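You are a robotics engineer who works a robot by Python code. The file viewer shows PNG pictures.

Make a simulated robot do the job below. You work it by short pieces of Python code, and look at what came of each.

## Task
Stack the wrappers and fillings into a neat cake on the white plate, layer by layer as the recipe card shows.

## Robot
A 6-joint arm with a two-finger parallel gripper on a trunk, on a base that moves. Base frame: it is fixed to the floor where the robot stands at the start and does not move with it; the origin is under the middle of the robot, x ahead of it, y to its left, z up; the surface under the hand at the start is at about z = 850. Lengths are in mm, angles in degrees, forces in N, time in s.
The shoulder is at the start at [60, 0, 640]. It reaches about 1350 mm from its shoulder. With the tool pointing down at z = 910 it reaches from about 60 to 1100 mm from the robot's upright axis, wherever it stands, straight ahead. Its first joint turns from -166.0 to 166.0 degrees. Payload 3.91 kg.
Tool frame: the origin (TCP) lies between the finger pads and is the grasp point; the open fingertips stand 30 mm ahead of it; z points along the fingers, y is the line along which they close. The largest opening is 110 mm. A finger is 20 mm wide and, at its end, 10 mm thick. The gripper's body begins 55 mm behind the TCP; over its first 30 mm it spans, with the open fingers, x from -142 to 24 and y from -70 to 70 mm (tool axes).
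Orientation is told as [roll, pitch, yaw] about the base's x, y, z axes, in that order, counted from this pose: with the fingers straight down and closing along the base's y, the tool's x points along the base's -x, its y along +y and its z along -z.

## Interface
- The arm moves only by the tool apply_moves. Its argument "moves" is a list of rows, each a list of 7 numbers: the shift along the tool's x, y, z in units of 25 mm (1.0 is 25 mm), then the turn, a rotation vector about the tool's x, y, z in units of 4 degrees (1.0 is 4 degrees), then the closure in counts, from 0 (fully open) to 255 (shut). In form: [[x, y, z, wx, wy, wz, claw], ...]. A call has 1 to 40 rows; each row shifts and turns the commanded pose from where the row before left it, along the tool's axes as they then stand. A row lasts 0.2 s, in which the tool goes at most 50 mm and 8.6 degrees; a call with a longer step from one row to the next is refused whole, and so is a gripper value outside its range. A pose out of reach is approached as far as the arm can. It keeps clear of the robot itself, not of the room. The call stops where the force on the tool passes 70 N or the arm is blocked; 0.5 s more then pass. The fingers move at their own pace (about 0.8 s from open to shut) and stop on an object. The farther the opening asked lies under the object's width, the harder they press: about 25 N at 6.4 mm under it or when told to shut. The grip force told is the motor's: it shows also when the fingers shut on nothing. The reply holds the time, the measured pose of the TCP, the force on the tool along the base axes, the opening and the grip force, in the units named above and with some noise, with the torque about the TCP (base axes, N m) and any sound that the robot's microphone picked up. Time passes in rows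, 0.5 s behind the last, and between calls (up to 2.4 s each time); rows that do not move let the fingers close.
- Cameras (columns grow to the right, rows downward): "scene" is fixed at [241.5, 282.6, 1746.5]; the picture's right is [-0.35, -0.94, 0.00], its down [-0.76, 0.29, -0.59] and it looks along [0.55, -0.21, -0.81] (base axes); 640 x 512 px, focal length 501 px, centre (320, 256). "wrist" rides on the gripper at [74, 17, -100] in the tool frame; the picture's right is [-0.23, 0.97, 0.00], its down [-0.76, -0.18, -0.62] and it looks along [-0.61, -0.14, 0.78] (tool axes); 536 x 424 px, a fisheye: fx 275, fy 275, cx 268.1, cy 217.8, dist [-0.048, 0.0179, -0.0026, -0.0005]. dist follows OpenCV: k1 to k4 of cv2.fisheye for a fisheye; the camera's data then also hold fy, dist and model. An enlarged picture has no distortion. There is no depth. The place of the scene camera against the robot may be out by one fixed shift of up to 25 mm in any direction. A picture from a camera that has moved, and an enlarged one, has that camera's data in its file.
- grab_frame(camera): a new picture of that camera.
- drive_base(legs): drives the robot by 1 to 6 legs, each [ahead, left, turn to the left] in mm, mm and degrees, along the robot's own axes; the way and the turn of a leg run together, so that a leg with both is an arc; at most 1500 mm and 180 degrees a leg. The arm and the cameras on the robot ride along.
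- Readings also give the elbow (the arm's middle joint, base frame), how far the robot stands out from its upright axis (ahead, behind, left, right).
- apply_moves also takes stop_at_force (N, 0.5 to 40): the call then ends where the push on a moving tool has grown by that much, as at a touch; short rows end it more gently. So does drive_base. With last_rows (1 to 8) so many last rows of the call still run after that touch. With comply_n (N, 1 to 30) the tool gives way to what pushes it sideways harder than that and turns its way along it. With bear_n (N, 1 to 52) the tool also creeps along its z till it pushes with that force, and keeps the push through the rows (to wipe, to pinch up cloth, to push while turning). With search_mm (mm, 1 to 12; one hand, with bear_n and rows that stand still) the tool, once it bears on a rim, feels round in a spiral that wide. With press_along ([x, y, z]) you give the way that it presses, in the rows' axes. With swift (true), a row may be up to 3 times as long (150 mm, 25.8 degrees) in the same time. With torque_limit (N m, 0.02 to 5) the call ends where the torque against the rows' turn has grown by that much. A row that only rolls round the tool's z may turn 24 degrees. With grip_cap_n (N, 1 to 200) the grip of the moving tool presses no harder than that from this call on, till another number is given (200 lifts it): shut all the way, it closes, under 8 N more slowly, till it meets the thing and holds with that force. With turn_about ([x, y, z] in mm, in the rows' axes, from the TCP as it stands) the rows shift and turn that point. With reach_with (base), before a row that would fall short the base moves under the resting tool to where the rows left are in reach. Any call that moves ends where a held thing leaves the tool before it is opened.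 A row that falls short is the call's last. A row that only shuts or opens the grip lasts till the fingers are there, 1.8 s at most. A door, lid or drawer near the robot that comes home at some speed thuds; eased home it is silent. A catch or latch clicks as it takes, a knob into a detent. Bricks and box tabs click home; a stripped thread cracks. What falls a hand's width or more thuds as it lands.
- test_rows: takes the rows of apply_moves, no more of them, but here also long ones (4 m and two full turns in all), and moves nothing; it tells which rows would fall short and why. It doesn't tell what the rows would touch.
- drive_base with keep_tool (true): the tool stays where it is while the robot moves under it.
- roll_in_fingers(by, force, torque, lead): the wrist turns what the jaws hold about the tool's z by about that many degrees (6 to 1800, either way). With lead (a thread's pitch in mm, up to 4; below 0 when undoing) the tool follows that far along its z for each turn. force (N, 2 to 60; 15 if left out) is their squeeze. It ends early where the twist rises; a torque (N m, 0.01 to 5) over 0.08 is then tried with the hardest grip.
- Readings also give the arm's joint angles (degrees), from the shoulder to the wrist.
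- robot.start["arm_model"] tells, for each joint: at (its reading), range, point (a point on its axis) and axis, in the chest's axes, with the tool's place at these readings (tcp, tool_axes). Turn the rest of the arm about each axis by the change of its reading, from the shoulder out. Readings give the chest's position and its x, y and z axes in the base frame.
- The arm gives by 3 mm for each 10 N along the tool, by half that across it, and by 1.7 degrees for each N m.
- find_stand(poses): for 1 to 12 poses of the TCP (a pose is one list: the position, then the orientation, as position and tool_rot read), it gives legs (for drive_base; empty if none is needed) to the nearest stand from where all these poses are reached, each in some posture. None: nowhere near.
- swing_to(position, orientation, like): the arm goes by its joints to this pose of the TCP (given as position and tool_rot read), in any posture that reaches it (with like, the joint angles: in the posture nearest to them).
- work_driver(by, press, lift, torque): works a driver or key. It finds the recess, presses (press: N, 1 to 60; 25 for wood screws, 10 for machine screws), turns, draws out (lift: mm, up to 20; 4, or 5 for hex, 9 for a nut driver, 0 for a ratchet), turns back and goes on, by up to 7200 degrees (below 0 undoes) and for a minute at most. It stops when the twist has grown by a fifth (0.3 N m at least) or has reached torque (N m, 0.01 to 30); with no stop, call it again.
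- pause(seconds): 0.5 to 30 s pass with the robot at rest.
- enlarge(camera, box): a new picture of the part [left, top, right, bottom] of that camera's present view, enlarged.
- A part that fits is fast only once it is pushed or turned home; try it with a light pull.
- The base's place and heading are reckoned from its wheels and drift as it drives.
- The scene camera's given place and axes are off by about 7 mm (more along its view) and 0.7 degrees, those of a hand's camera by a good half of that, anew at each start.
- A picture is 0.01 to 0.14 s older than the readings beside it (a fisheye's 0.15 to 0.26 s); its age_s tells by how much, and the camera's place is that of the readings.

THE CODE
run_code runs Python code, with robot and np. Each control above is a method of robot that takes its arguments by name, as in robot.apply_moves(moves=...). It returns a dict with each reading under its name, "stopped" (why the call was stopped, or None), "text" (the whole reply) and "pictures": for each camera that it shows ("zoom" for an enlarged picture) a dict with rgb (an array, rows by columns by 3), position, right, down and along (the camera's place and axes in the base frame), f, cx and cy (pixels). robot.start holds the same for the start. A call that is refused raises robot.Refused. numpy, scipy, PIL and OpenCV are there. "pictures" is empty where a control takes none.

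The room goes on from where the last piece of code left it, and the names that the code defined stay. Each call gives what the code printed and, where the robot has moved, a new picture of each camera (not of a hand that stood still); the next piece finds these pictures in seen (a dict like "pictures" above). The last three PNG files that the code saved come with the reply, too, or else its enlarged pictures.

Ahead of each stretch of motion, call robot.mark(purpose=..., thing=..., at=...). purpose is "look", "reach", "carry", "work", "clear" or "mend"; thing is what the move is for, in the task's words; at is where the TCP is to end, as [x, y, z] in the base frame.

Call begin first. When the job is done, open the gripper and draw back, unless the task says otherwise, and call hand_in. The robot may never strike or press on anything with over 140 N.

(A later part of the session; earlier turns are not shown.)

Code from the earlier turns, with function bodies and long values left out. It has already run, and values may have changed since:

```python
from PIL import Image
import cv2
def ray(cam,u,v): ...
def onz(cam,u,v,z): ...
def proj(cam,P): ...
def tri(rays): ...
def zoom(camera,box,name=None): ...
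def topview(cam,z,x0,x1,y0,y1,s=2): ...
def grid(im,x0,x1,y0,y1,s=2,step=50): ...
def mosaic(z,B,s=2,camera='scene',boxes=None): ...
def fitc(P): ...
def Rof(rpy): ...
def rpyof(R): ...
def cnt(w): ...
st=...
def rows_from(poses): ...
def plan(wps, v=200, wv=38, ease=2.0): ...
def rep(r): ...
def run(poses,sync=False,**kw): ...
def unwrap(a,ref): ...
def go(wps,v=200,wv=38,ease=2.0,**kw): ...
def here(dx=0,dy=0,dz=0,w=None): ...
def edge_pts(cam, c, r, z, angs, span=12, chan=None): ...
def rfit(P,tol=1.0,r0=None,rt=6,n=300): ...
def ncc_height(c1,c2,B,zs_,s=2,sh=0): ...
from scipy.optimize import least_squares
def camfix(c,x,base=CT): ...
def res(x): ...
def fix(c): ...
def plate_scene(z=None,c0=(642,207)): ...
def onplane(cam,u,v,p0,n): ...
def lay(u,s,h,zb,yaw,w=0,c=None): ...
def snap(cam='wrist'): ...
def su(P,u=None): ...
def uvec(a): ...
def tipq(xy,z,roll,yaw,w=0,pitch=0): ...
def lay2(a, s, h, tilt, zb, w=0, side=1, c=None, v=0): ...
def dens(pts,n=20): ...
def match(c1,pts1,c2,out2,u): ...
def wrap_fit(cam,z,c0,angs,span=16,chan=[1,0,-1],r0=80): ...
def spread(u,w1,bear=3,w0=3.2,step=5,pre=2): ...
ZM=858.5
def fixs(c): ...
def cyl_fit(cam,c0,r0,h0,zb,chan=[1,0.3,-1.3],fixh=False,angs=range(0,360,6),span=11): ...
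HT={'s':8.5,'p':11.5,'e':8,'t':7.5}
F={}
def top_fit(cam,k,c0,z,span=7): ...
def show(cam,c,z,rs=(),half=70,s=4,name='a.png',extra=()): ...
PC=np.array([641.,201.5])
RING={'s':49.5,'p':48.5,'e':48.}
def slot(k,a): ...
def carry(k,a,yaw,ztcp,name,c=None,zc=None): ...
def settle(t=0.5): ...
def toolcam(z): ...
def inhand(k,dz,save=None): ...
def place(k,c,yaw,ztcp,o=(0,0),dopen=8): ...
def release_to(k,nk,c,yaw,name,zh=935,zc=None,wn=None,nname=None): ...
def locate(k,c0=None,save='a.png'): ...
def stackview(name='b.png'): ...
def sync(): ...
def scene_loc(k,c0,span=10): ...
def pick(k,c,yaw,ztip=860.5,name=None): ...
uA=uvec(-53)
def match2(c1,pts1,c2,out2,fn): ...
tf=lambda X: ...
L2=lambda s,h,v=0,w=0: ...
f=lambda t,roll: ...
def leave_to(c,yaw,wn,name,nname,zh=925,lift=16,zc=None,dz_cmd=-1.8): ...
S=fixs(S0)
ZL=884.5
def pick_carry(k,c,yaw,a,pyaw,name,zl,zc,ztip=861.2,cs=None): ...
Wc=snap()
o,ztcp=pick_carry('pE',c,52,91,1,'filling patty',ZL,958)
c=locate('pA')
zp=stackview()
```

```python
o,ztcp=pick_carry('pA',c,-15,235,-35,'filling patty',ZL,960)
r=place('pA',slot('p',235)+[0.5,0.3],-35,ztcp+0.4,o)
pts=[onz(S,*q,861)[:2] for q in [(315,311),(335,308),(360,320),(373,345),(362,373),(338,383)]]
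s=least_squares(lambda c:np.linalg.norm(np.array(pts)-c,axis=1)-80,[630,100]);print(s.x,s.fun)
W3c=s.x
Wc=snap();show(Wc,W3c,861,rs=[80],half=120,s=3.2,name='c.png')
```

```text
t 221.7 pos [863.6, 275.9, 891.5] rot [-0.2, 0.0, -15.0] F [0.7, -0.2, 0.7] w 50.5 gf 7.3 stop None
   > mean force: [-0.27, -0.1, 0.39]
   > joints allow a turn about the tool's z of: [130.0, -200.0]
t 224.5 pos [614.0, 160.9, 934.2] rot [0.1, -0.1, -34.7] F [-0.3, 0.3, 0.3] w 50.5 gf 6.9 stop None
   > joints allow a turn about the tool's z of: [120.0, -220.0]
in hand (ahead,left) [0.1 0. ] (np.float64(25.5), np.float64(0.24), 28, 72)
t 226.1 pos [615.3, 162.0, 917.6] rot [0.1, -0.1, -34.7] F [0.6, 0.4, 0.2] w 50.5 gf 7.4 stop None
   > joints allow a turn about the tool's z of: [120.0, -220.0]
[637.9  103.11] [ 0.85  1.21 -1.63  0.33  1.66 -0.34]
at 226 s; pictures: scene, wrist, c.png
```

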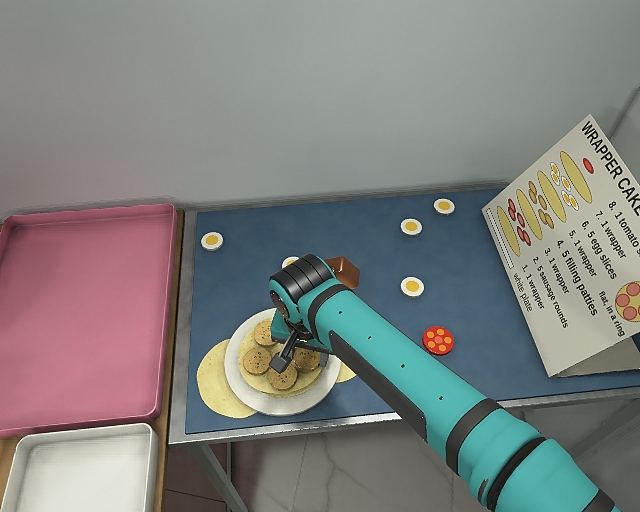

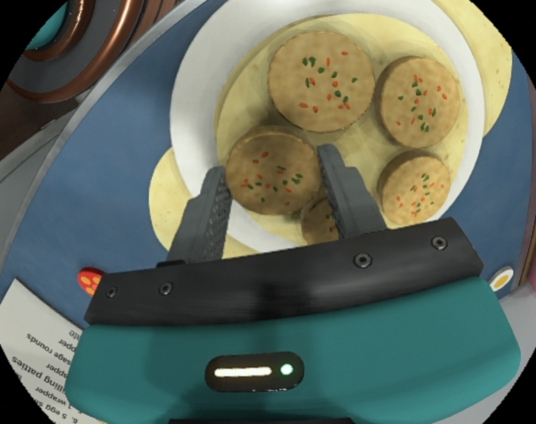

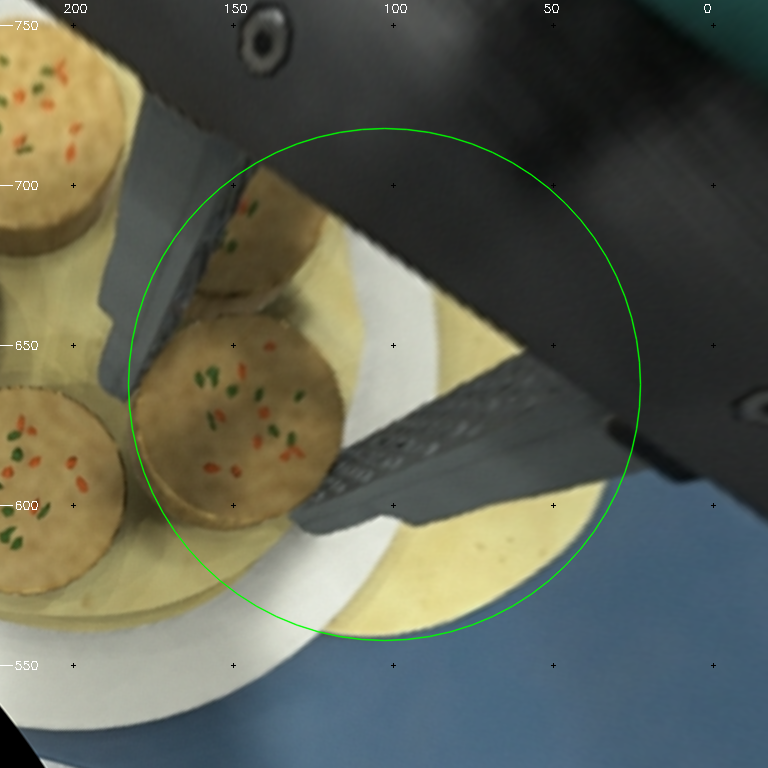

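```python
W3c=np.array([638.,105.5]);uB=uvec(-92)
k='pA';p=st['p'].copy();wo=59
robot.mark(purpose='clear',thing='filling patty',at=[float(p[0]),float(p[1]),float(p[2]+20)])
first=[here(w=wo)];w0=st['w'];st['w']=wo
pp=W3c+50*uB
P=plan([[*p[:2],p[2]+18,0,0,-35,wo],[p[0]+8,p[1]-45,945,0,0,-22,48],[pp[0]-1,pp[1]+8,930,0,0,-4,35],[*pp,914,0,0,-2,35]],v=[80,140,140,80])
st['w']=w0
robot.mark(purpose='reach',thing='third wrapper',at=[*map(float,pp),914.])
r=run(first+list(P))
settle();rep(st['last'])
Wc=snap()
print(wrap_fit(Wc,861,W3c,range(-180,-10,3),span=10,chan=[1,0.3,-1]))
print(rfit(edge_pts(Wc,PC,110,870,range(180,330,2),10,chan=[0,0,1]),r0=110,rt=3))
show(Wc,W3c,861,rs=[80],half=110,s=3.5)
zp=stackview()
print([ (top_fit(zp,'p',slot('p',a),896)[0]).tolist() for a in (-53,19,91,163,235)])
```

```text
t 229.4 pos [634.0, 57.3, 914.7] rot [0.1, 0.1, -2.2] F [-0.8, 0.5, 0.6] w 34.2 gf 0.1 stop None
   > joints allow a turn about the tool's z of: [160.0, -180.0]
t 229.9 pos [634.0, 57.3, 914.7] rot [0.1, 0.1, -2.2] F [-0.3, -0.8, -0.5] w 34.2 gf 0.1 stop None
   > mean force: [0.34, 0.22, 0.56]
(array([639.6, 104.1]), np.float64(2.1), 47)
(array([642.9, 201.6]), np.float64(110.4), np.float64(0.34), 31, 53)
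[[670.1, 165.1], [686.7, 216.1], [640.2, 249.2], [596.4, 214.7], [614.2, 161.4]]
at 230 s; pictures: scene, wrist, a.png, b.png
```

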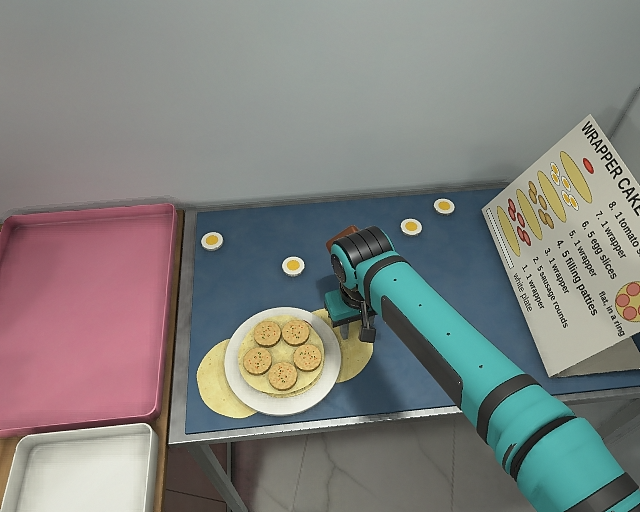

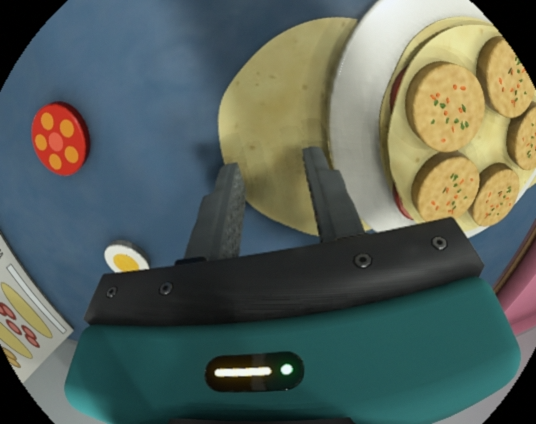

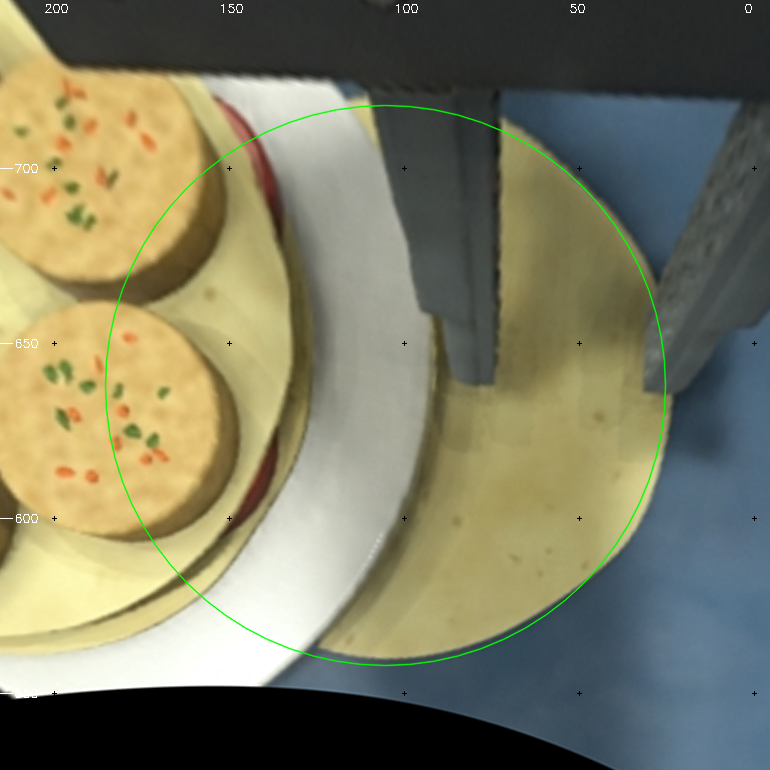

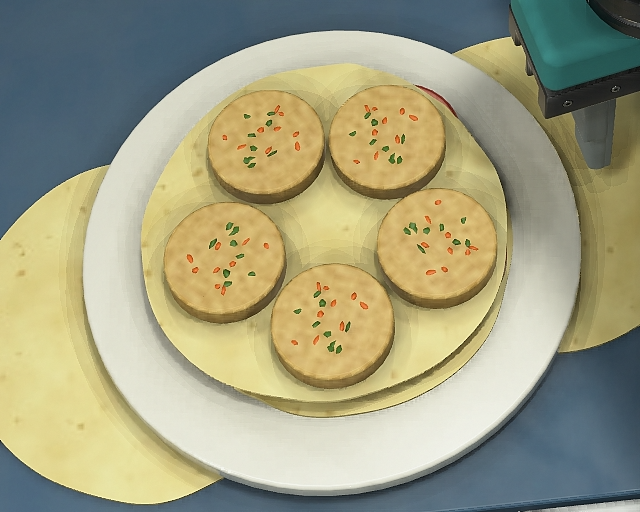

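```python
W3c=np.array([640.,104.]);pp=np.array([638.3,55.3])
sync()
robot.mark(purpose='reach',thing='third wrapper',at=[*map(float,pp),891.])
r=go([[*pp,893,0,0,-2,34.5]],v=50)
robot.mark(purpose='work',thing='third wrapper',at=[*map(float,pp),891.])
r=run([here()]*4+[here(w=0)],bear_n=10,sync=True)
zb=zoom('wrist',[150,20,400,260],'b.png')
Wc=snap();show(Wc,W3c,861,rs=[80],half=110,s=3.5)
```

```text
t 231.0 pos [640.2, 53.8, 892.0] rot [0.2, 0.2, -2.2] F [-0.5, 0.2, 0.2] w 34.2 gf 0.1 stop None
   > joints allow a turn about the tool's z of: [160.0, -180.0]
t 233.3 pos [639.3, 55.3, 891.0] rot [0.3, 0.1, -2.1] F [1.9, 1.9, 10.7] w 3.3 gf 25.4 stop None
   > mean force: [-0.73, 1.28, 9.11]
   > joints allow a turn about the tool's z of: [160.0, -180.0]
at 233 s; pictures: scene, wrist, b.png, a.png
```

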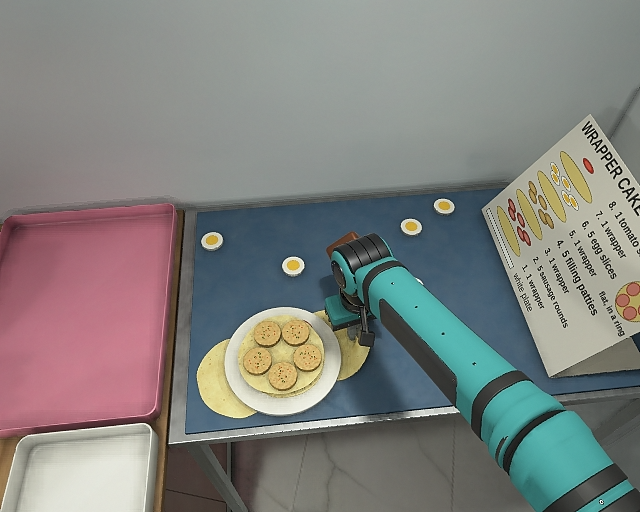

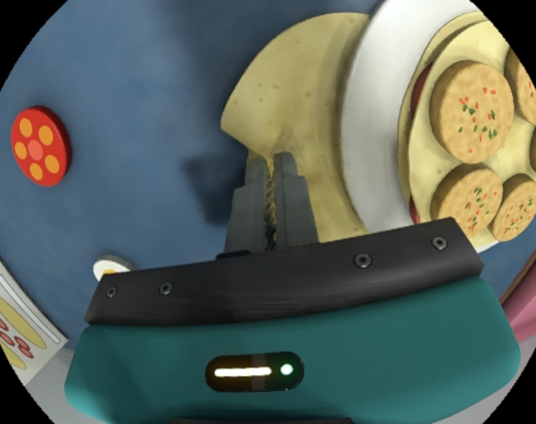

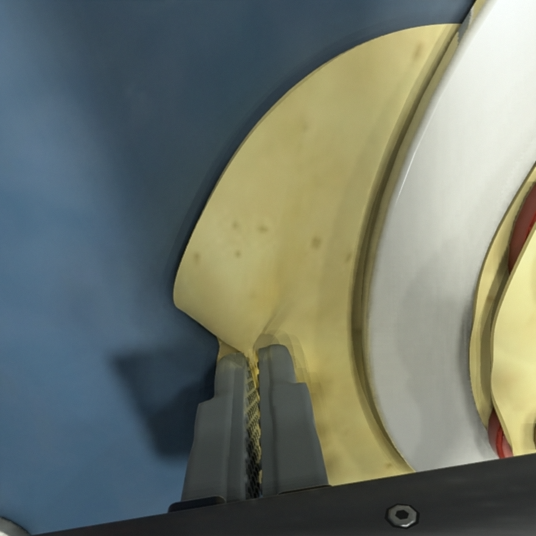

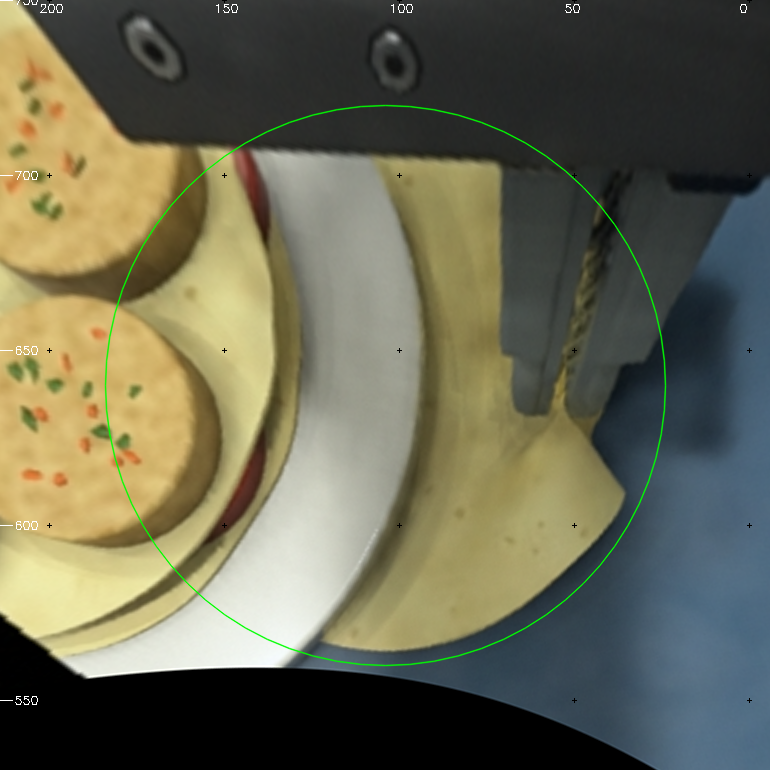

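```python
st['rpy']=np.array([0.2,0.1,-2.]);st['p'][2]-=3.2
p=st['p'].copy()
robot.mark(purpose='carry',thing='third wrapper',at=[*map(float,p[:2]+25*uB),912.])
r=go([[*(p[:2]+3*uB),p[2]+8,0,0,-2,0],[*(p[:2]+25*uB),912,0,0,-2,0]],v=22)
settle();rep(st['last'])
zb=zoom('wrist',[150,20,450,260],'b.png')
zp=zoom('scene',[215,290,385,426],'a.png');print(plate_scene(zp))
```

```text
t 235.6 pos [639.6, 30.2, 910.8] rot [0.0, -0.1, -2.1] F [-1.0, 1.8, -0.8] w 3.3 gf 24.6 stop None
   > joints allow a turn about the tool's z of: [160.0, -170.0]
t 236.1 pos [639.6, 30.2, 910.7] rot [-0.1, -0.1, -2.1] F [-0.7, 2.5, -0.5] w 3.3 gf 25.6 stop None
   > mean force: [0.19, 2.8, -0.64]
(array([641.7, 207.2]), np.float64(109.6), np.float64(0.28), 119, 120)
at 236 s; pictures: scene, wrist, b.png, a.png
```

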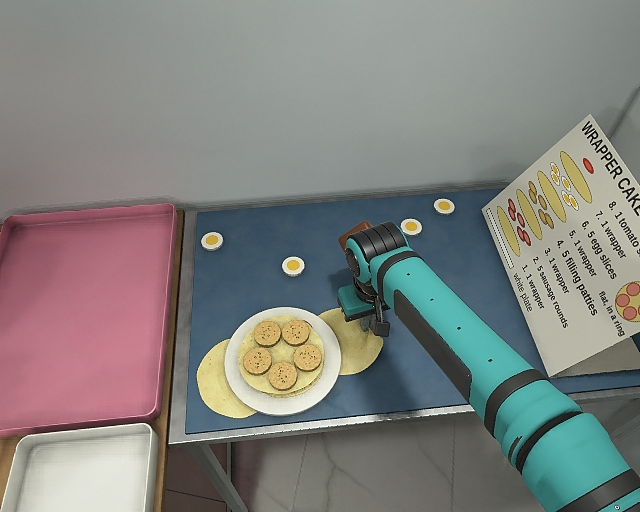

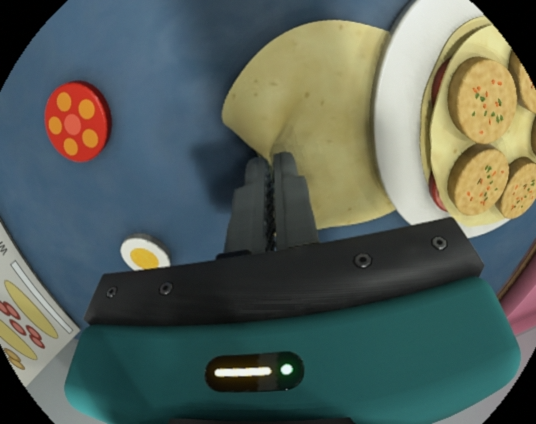

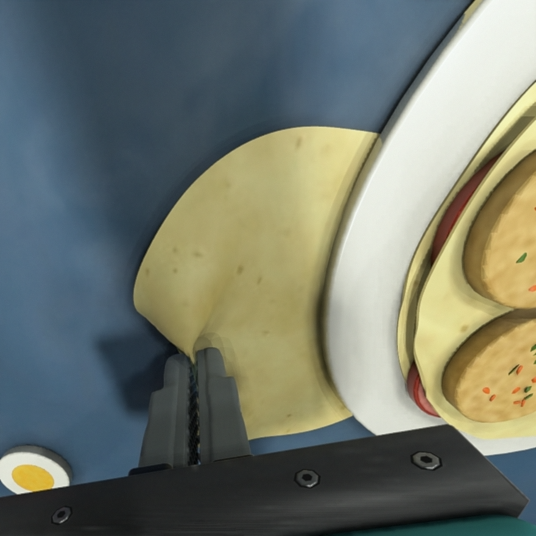

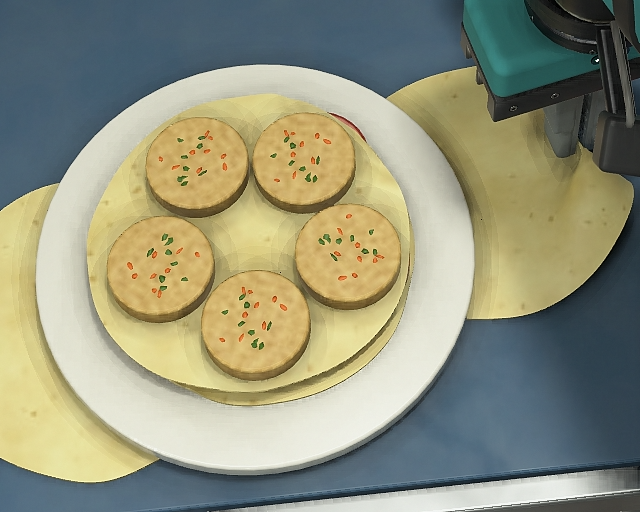

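```python
sync();p=st['p'].copy()
robot.mark(purpose='carry',thing='third wrapper',at=[655.,10.,1076.])
r=go([[*(p[:2]+30*uB),926,0,0,-2,0],[*(p[:2]+60*uB),948,0,0,-2,0],[*(p[:2]+55*uB),1005,0,0,4,0],[660,20,1076,0,0,20,0]],v=[35,40,70,90])
settle();rep(st['last'])
za=fixs(zoom('scene',[310,250,420,350],'a.png'))
zb=fix(zoom('wrist',[170,20,340,190],'b.png'))
zp=zoom('scene',[215,290,385,426],'c.png');print(plate_scene(zp))
r=st['last'];p=np.array(r['position']);R=Rof(r['tool_rot'])
```

```text
t 240.7 pos [658.5, 19.3, 1078.1] rot [-0.2, 0.1, 20.0] F [-0.5, 0.7, 0.0] w 3.3 gf 24.8 stop None
   > joints allow a turn about the tool's z of: [190.0, -150.0]
t 241.5 pos [658.4, 19.2, 1078.0] rot [-0.1, 0.1, 20.0] F [1.1, 0.0, 0.3] w 3.3 gf 25.5 stop None
   > mean force: [-0.14, 0.24, 0.08]
(array([641.7, 207.2]), np.float64(109.6), np.float64(0.39), 104, 120)
at 243 s; pictures: scene, wrist, a.png, b.png, c.png
```

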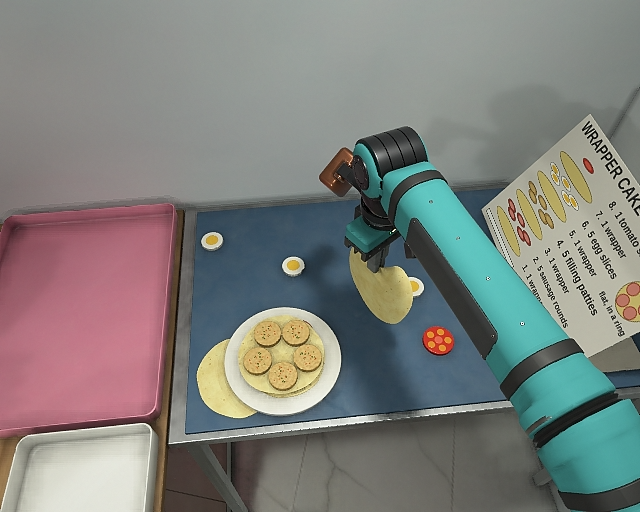

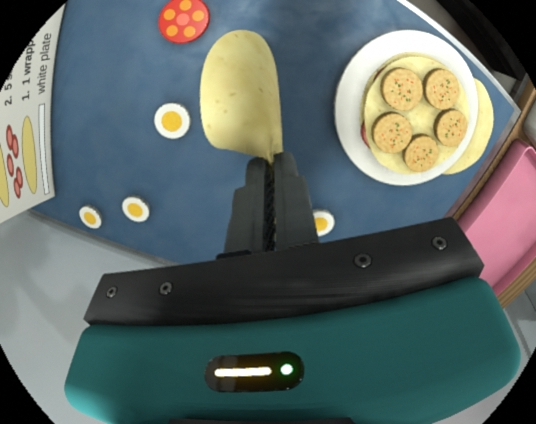

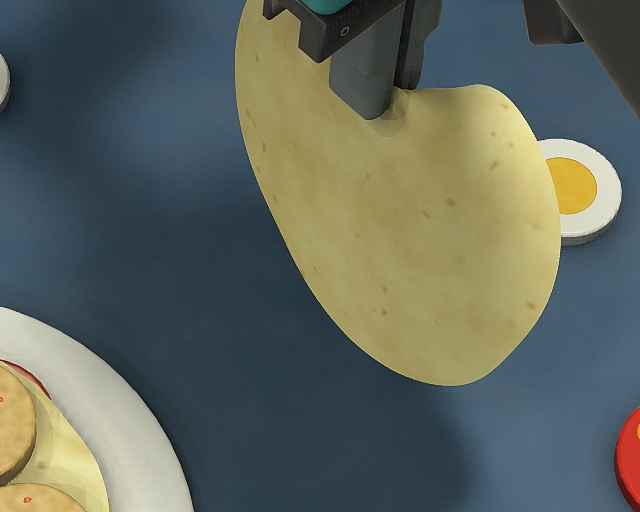

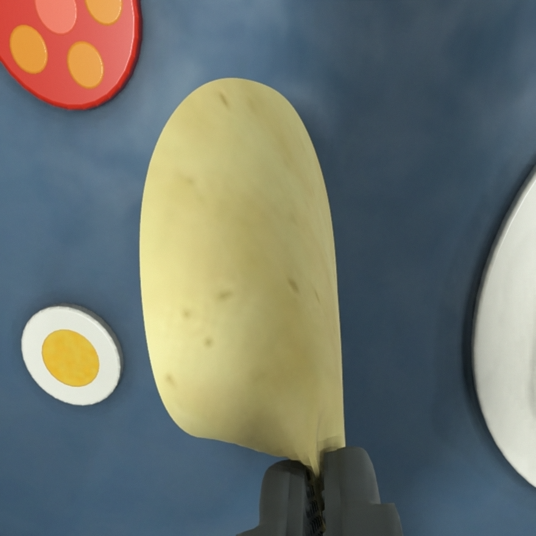

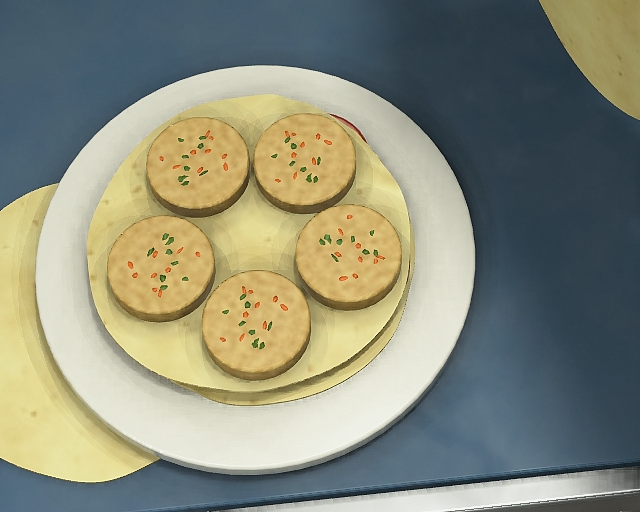

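```python
wo=[(190,436),(165,405),(148,350),(140,260),(146,180),(165,122),(200,86),(230,78),(265,84),(295,110),(320,165),(335,240),(342,340),(345,445)]
match2(za,[(480,85),(520,110),(550,180),(561,240),(545,310),(510,355),(480,380),(450,386),(410,378),(360,348),(310,285),(275,215)],zb,wo,tf)
for a,b in [((451,202),(225,295)),((427,215),(293,285)),((531,305),(224,100)),((494,164),(208,343))]:
    X,e=tri([ray(za,*a),ray(zb,*b)]);print(tf(X),np.round(e,1))
```

```text
(480, 85) [array([ 24., -24., -12.]), array([ 49.,  11., -71.])]
(520, 110) [array([ 41., -24., -16.]), array([ 65.,  13., -78.])]
(550, 180) [array([ 60., -21.,   0.]), array([ 75.,   2., -40.])]
(561, 240) ('near', array([ 74., -14.,  13.]), np.float64(0.7))
(545, 310) [array([ 53., -53., 131.]), array([79., -9., 46.])]
(510, 355) [array([  11., -108.,  289.]), array([77.,  2., 67.])]
(480, 380) [array([ -27., -150.,  417.]), array([72.,  8., 86.])]
(450, 386) [array([ -75., -197.,  549.]), array([63., 11., 99.])]
(410, 378) [array([-132., -241.,  674.]), array([ 47.,  13., 113.])]
(360, 348) [array([-198., -274.,  766.]), array([ 22.,  12., 126.])]
(310, 285) [array([-207., -227.,  644.]), array([ -9.,   8., 126.])]
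(275, 215) [array([-35.,   3., 113.])]
[ 33. -16.  44.] [4.3 4.3]
[35.  2. 30.] [2.7 2.7]
[75. -5. 44.] [0. 0.]
[ 35. -21.  18.] [2.4 2.4]
at 243 s; pictures: none, as the robot has not moved
```

```python
ZR=896.5
sync();st['rpy']=np.array(st['last']['tool_rot'],float)
L3=lambda s,h,v=0,w=0:lay2(-53,s,h,0,ZR,side=-1,v=v,w=w)
robot.mark(purpose='carry',thing='third wrapper',at=[float(x) for x in L3(48,3)[:3]])
r=go([L3(-42,151,v=-6),L3(-74,143),L3(-56,122),L3(-29,107),L3(0,83),L3(23,54),L3(36,27),L3(40,13)],v=[150,55,40,55,60,60,55,45])
settle()
za=fixs(zoom('scene',[215,300,345,420],'a.png'))
zb=zoom('wrist',[170,10,450,260],'b.png')
Wc=snap();show(Wc,PC,896,rs=[80],half=120,s=3.2,name='c.png')
print(wrap_fit(za,898,(638,208),range(40,225,3),span=9))
print(wrap_fit(Wc,896,(638,208),range(55,130,3),span=9))
print(st['last']['position'],su(st['last']['position'],uA))
```

```text
t 248.7 pos [666.9, 170.6, 937.6] rot [0.0, -0.1, 36.9] F [-0.4, -0.1, -0.1] w 3.3 gf 25.2 stop None
   > joints allow a turn about the tool's z of: [190.0, -150.0]
(array([632.9, 203.6]), np.float64(1.3), 60)
(array([643. , 200.9]), np.float64(0.6), 25)
[666.8, 170.3, 937.7] [40.4  1.8 68.7]
at 249 s; pictures: scene, wrist, a.png, b.png, c.png
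```

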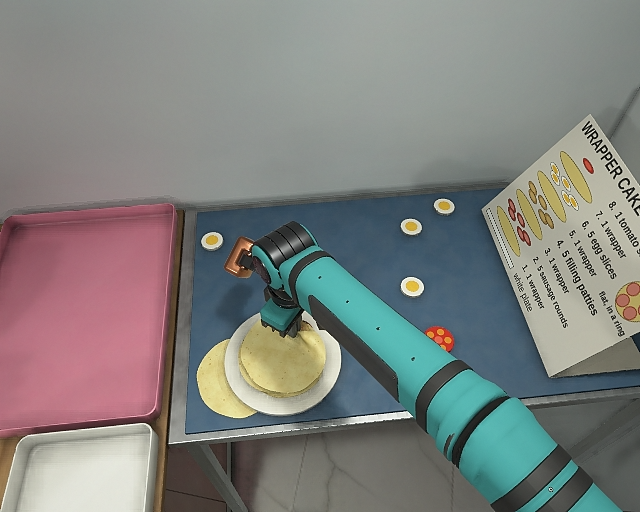

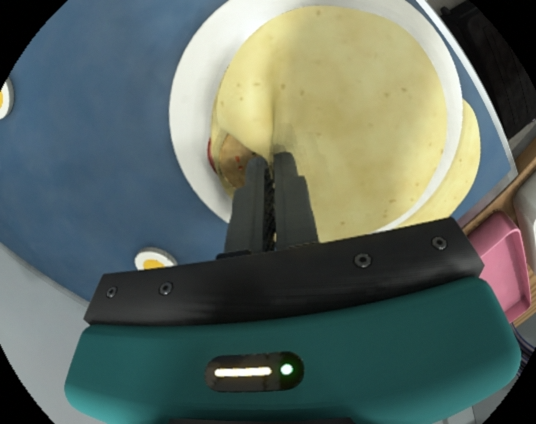

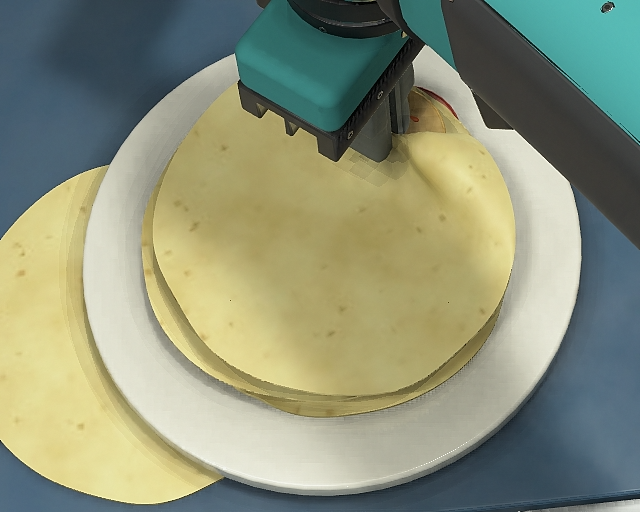

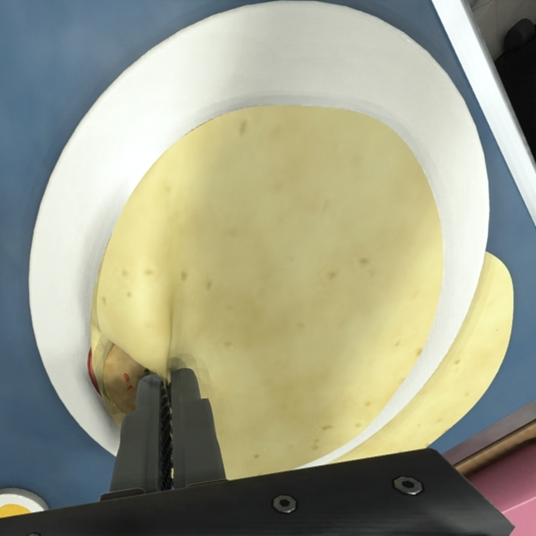

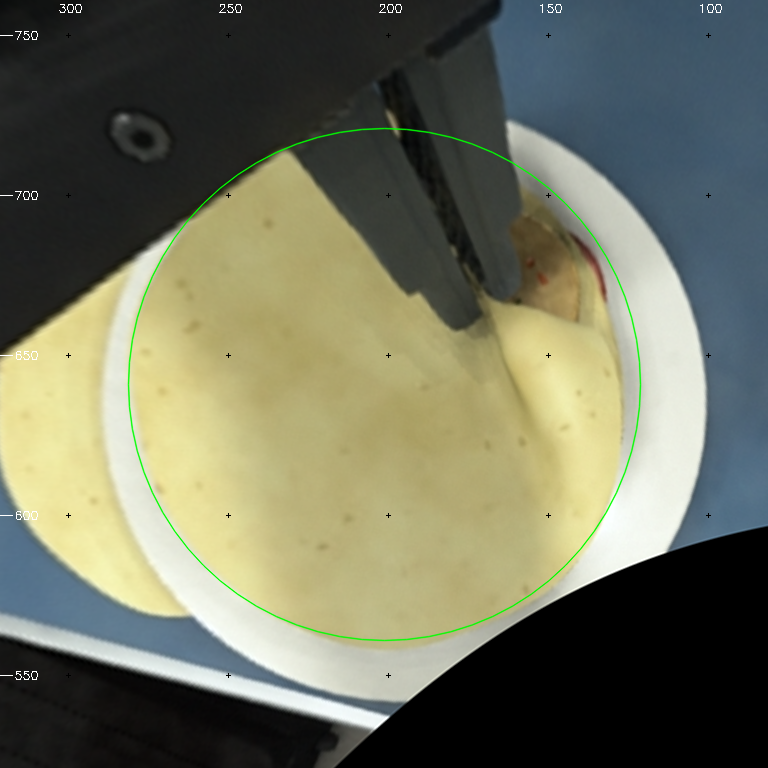

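```python
pts=[onz(za,*q,898)[:2] for q in [(236,85),(195,128),(163,185),(152,240),(160,278),(190,332),(225,368),(280,388),(345,397),(400,388),(450,357),(490,318)]]
s=least_squares(lambda c:np.linalg.norm(np.array(pts)-c,axis=1)-80,PC);print(s.x,s.fun.round(1))
show(za,PC,898,rs=[80],half=120,s=3.2,name='c.png')
```

```text
[639.1  197.32] [ 1.7 -1.  -0.7  0.8  0.  -0.5  0.9 -1.   0.2  1.3 -0.4 -0.1]
at 249 s; pictures: c.png
```

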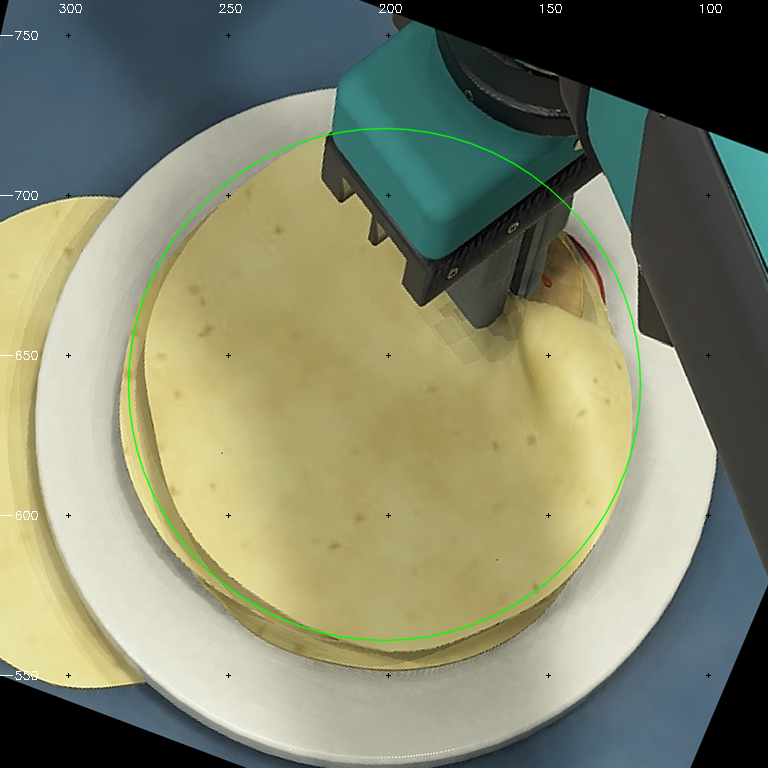

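```python
sync()
q=L3(41,3.2,v=3.5)
r=go([q],v=25)
robot.mark(purpose='work',thing='third wrapper',at=[*map(float,np.array(q[:2])+12*uA),928.])
r=spread(uA,18,bear=5,w0=3.3,pre=3)
print(r['wrist_torque'])
zb=zoom('wrist',[160,70,340,240],'b.png')
Wc=snap();show(Wc,PC,896,rs=[80],half=120,s=3.2,name='c.png')
za=fixs(zoom('scene',[215,300,345,420],'a.png'))
```

```text
t 250.5 pos [666.8, 169.7, 929.3] rot [0.0, -0.1, 36.9] F [-0.3, -0.3, 0.1] w 3.3 gf 25.7 stop None
   > joints allow a turn about the tool's z of: [190.0, -150.0]
t 252.2 pos [671.4, 164.2, 928.4] rot [0.1, 0.0, 36.9] F [-0.9, 1.0, 1.9] w 17.7 gf 0.4 stop None
   > joints allow a turn about the tool's z of: [190.0, -150.0]
[0.05, 0.05, 0.0]
at 252 s; pictures: scene, wrist, b.png, c.png, a.png
```

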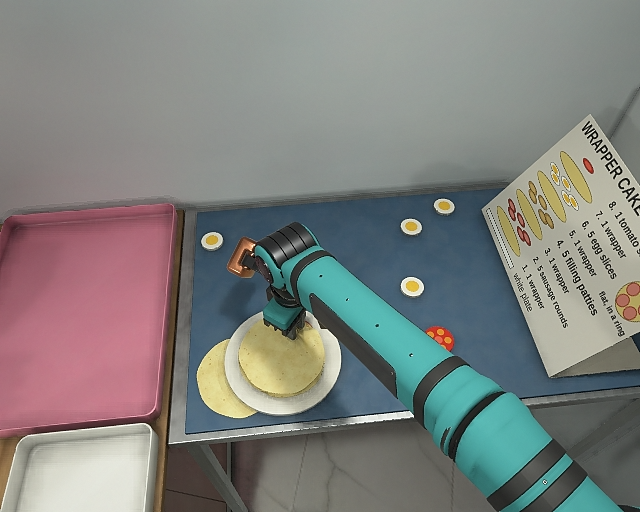

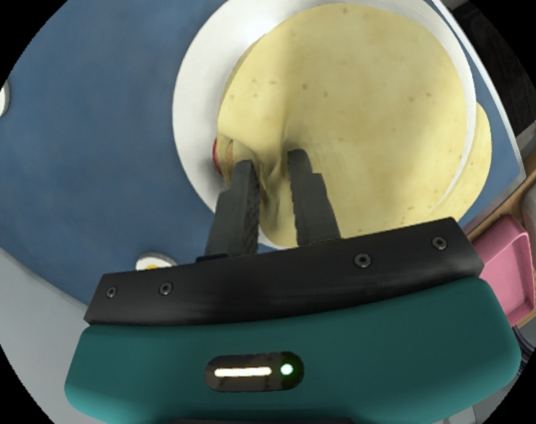

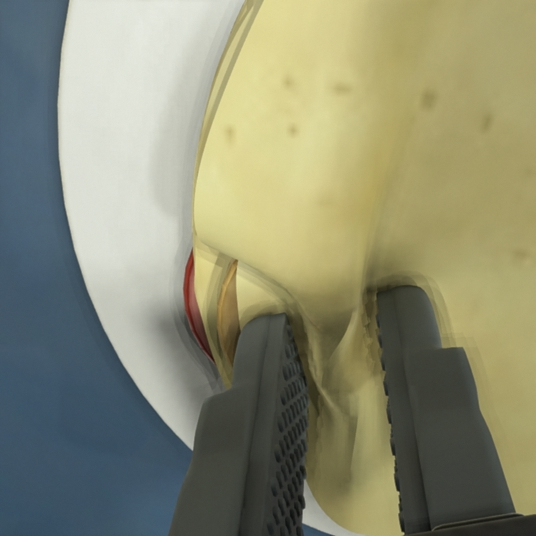

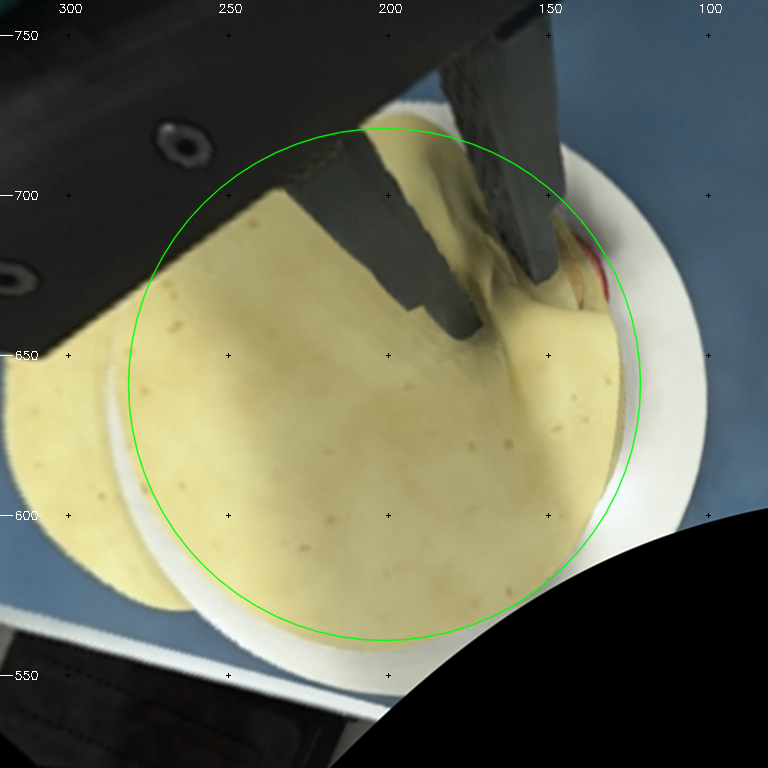

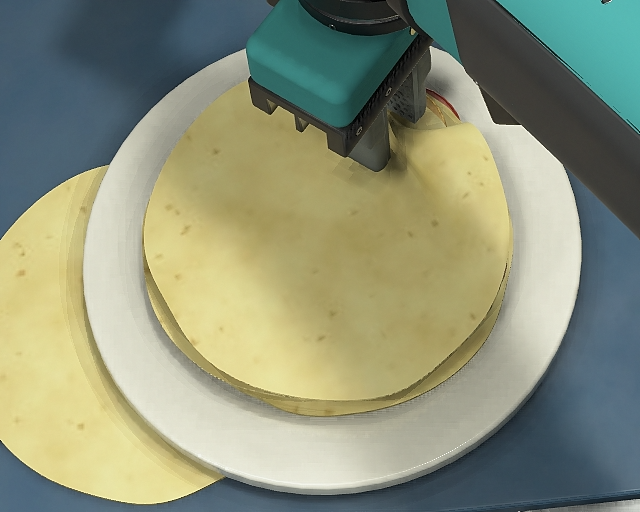

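```python
st['rpy']=np.array([0,0,37.]);st['w']=18
r=spread(uA*1.25,29,bear=5,w0=18,pre=2,step=4)
print(r['wrist_torque'])
zb=zoom('wrist',[160,70,340,240],'b.png')
Wc=snap();show(Wc,PC,896,rs=[80],half=120,s=3.2,name='c.png')
za=fixs(zoom('scene',[215,300,345,420],'a.png'))
```

```text
t 253.7 pos [675.5, 160.2, 928.2] rot [0.3, 0.0, 36.9] F [-0.9, 1.8, 3.7] w 29.1 gf 0.7 stop None
   > joints allow a turn about the tool's z of: [190.0, -150.0]
[0.09, 0.03, -0.01]
at 254 s; pictures: scene, wrist, b.png, c.png, a.png
```

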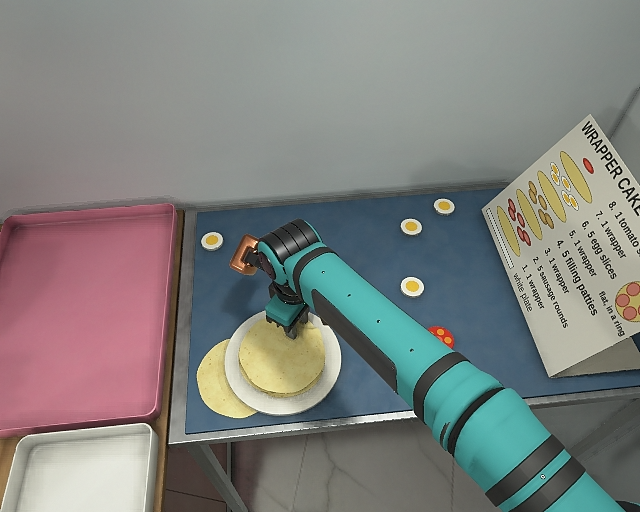

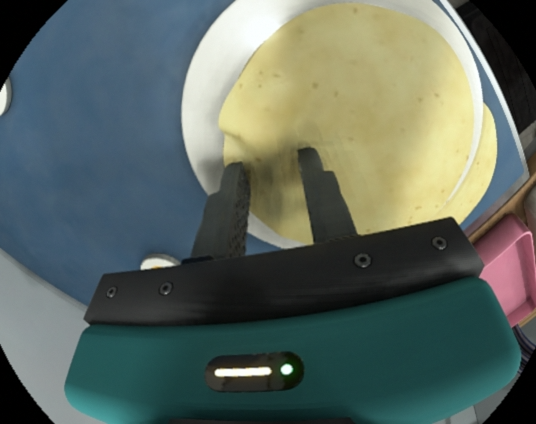

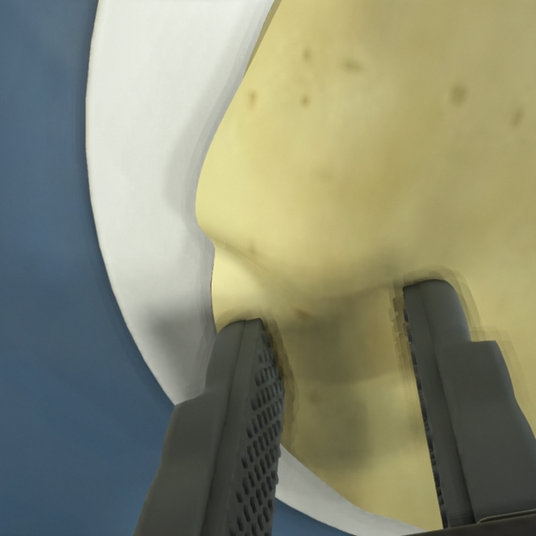

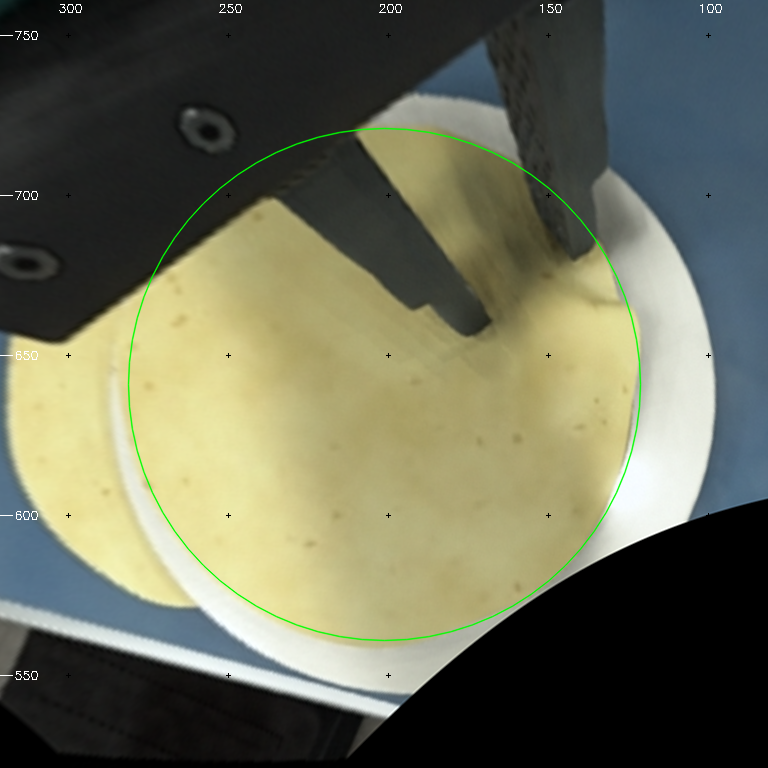

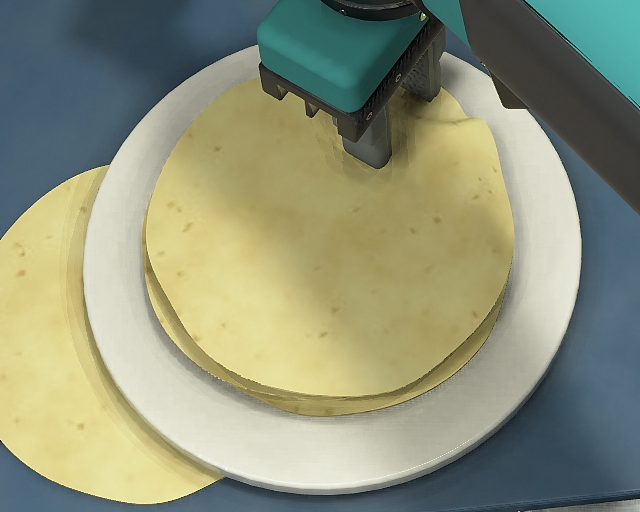

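```python
RING['e']=47.;ZL=898.4
st['rpy']=np.array([0.2,0,37.]);st['w']=29
r=leave_to(F['eD'],65,63,'third wrapper','egg slice',zh=925,dz_cmd=-1.2)
c=locate('eD');rep(st['last'])
zp=stackview()
print(wrap_fit(zp,898,PC,range(-130,120,3),span=6))
Wc=snap()
B=(780,1020,-380,-100)
Image.fromarray(grid(topview(Wc,857,*B,3),*B,3)).save('c.png')
```

```text
t 257.4 pos [845.7, -171.1, 925.2] rot [-0.2, 0.1, 64.9] F [0.1, 0.3, 0.1] w 62.1 gf 0.1 stop None
   > joints allow a turn about the tool's z of: [250.0, -90.0]
eD at (array([ 846. , -172.8]), np.float64(24.1), np.float64(0.18), 56, 72) scene [ 846. -172.]
t 257.9 pos [845.7, -171.1, 925.2] rot [-0.2, 0.1, 64.9] F [0.4, 0.5, -0.1] w 62.1 gf 0.0 stop None
   > mean force: [0.19, 0.03, 0.02]
(array([639.3, 202.1]), np.float64(1.3), 84)
at 258 s; pictures: scene, wrist, a.png, b.png, c.png
```

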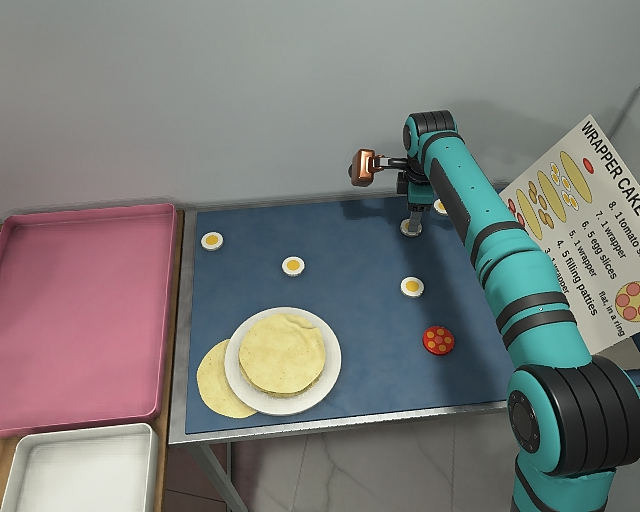

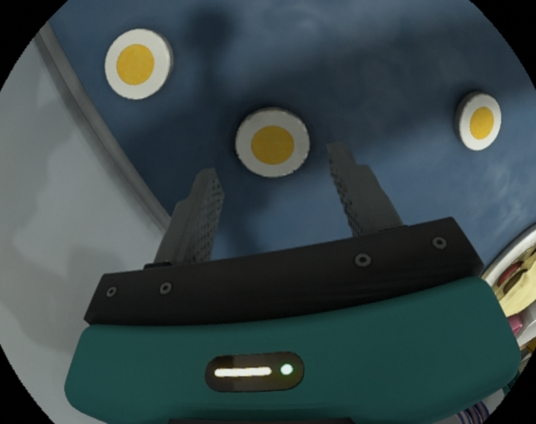

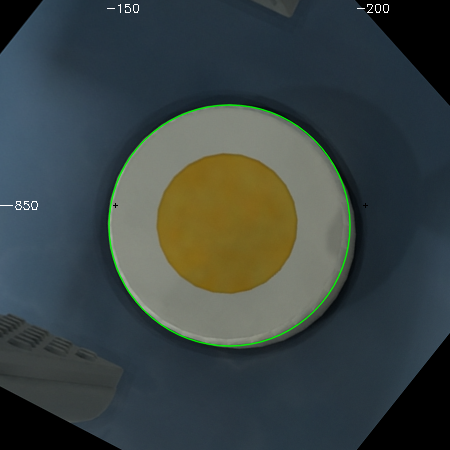

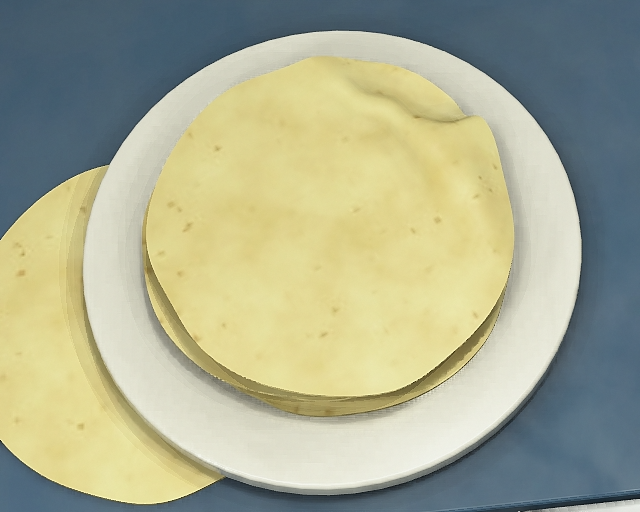

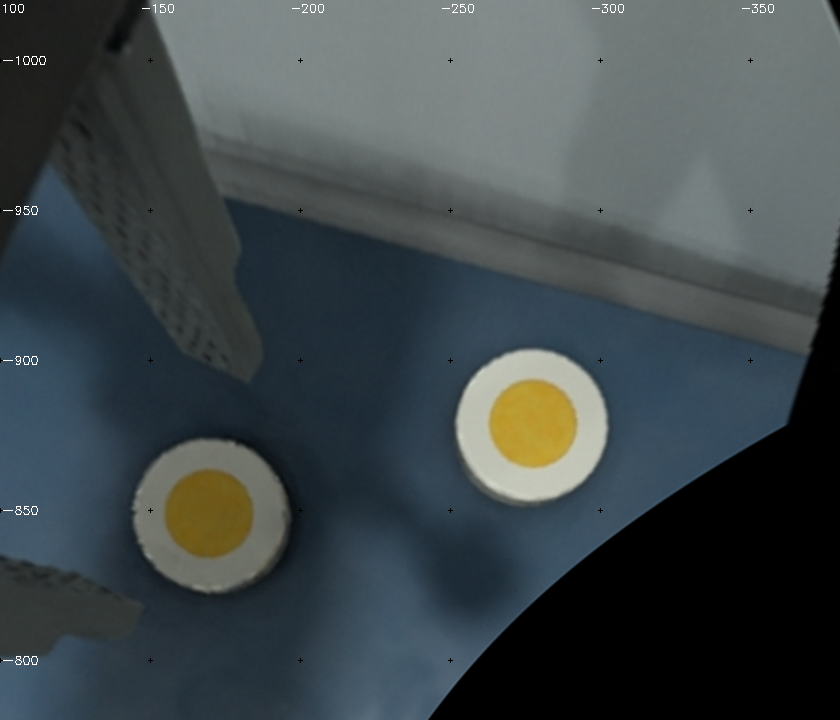

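```python
print(top_fit(Wc,'eE',F['eE'],ZM+8))
Sc=fixs(zoom('scene',[330,90,570,250]))
nw=np.array([np.cos(np.radians(-14.3)),np.sin(np.radians(-14.3)),0]);tw=np.array([-nw[1],nw[0],0])
e0=np.array([940.,-275,0])
def wallview(cam,gap,s=1.6):
    a=np.arange(260,-260,-1/s);zz=np.arange(1100,780,-1/s);A,Z=np.meshgrid(a,zz)
    Pw=e0+gap*nw+A[...,None]*tw+Z[...,None]*np.array([0,0,1.])
    q=Pw-cam['position'];x,y,z=q@cam['right'],q@cam['down'],q@cam['along']
    if cam.get('model')=='fisheye':
        r=np.hypot(x,y); th=np.arctan2(r,z); k=cam['dist']
        td=th*(1+k[0]*th**2+k[1]*th**4+k[2]*th**6+k[3]*th**8);u=cam['cx']+cam['f']*td*x/r; v=cam['cy']+cam['fy']*td*y/r
    else: u=cam['cx']+cam['f']*x/z; v=cam['cy']+cam['f']*y/z
    im=cv2.remap(np.ascontiguousarray(cam['rgb']),u.astype(np.float32),v.astype(np.float32),cv2.INTER_LINEAR)
    return np.clip((im.astype(float)-50)*2.4,0,255).astype(np.uint8)
Image.fromarray(wallview(Sc,10)).save('a.png');Image.fromarray(wallview(Wc,10)).save('b.png')
```

```text
(array([ 874.3, -274.6]), np.float64(23.8), np.float64(0.14), 72, 72)
at 258 s; pictures: a.png, b.png
```

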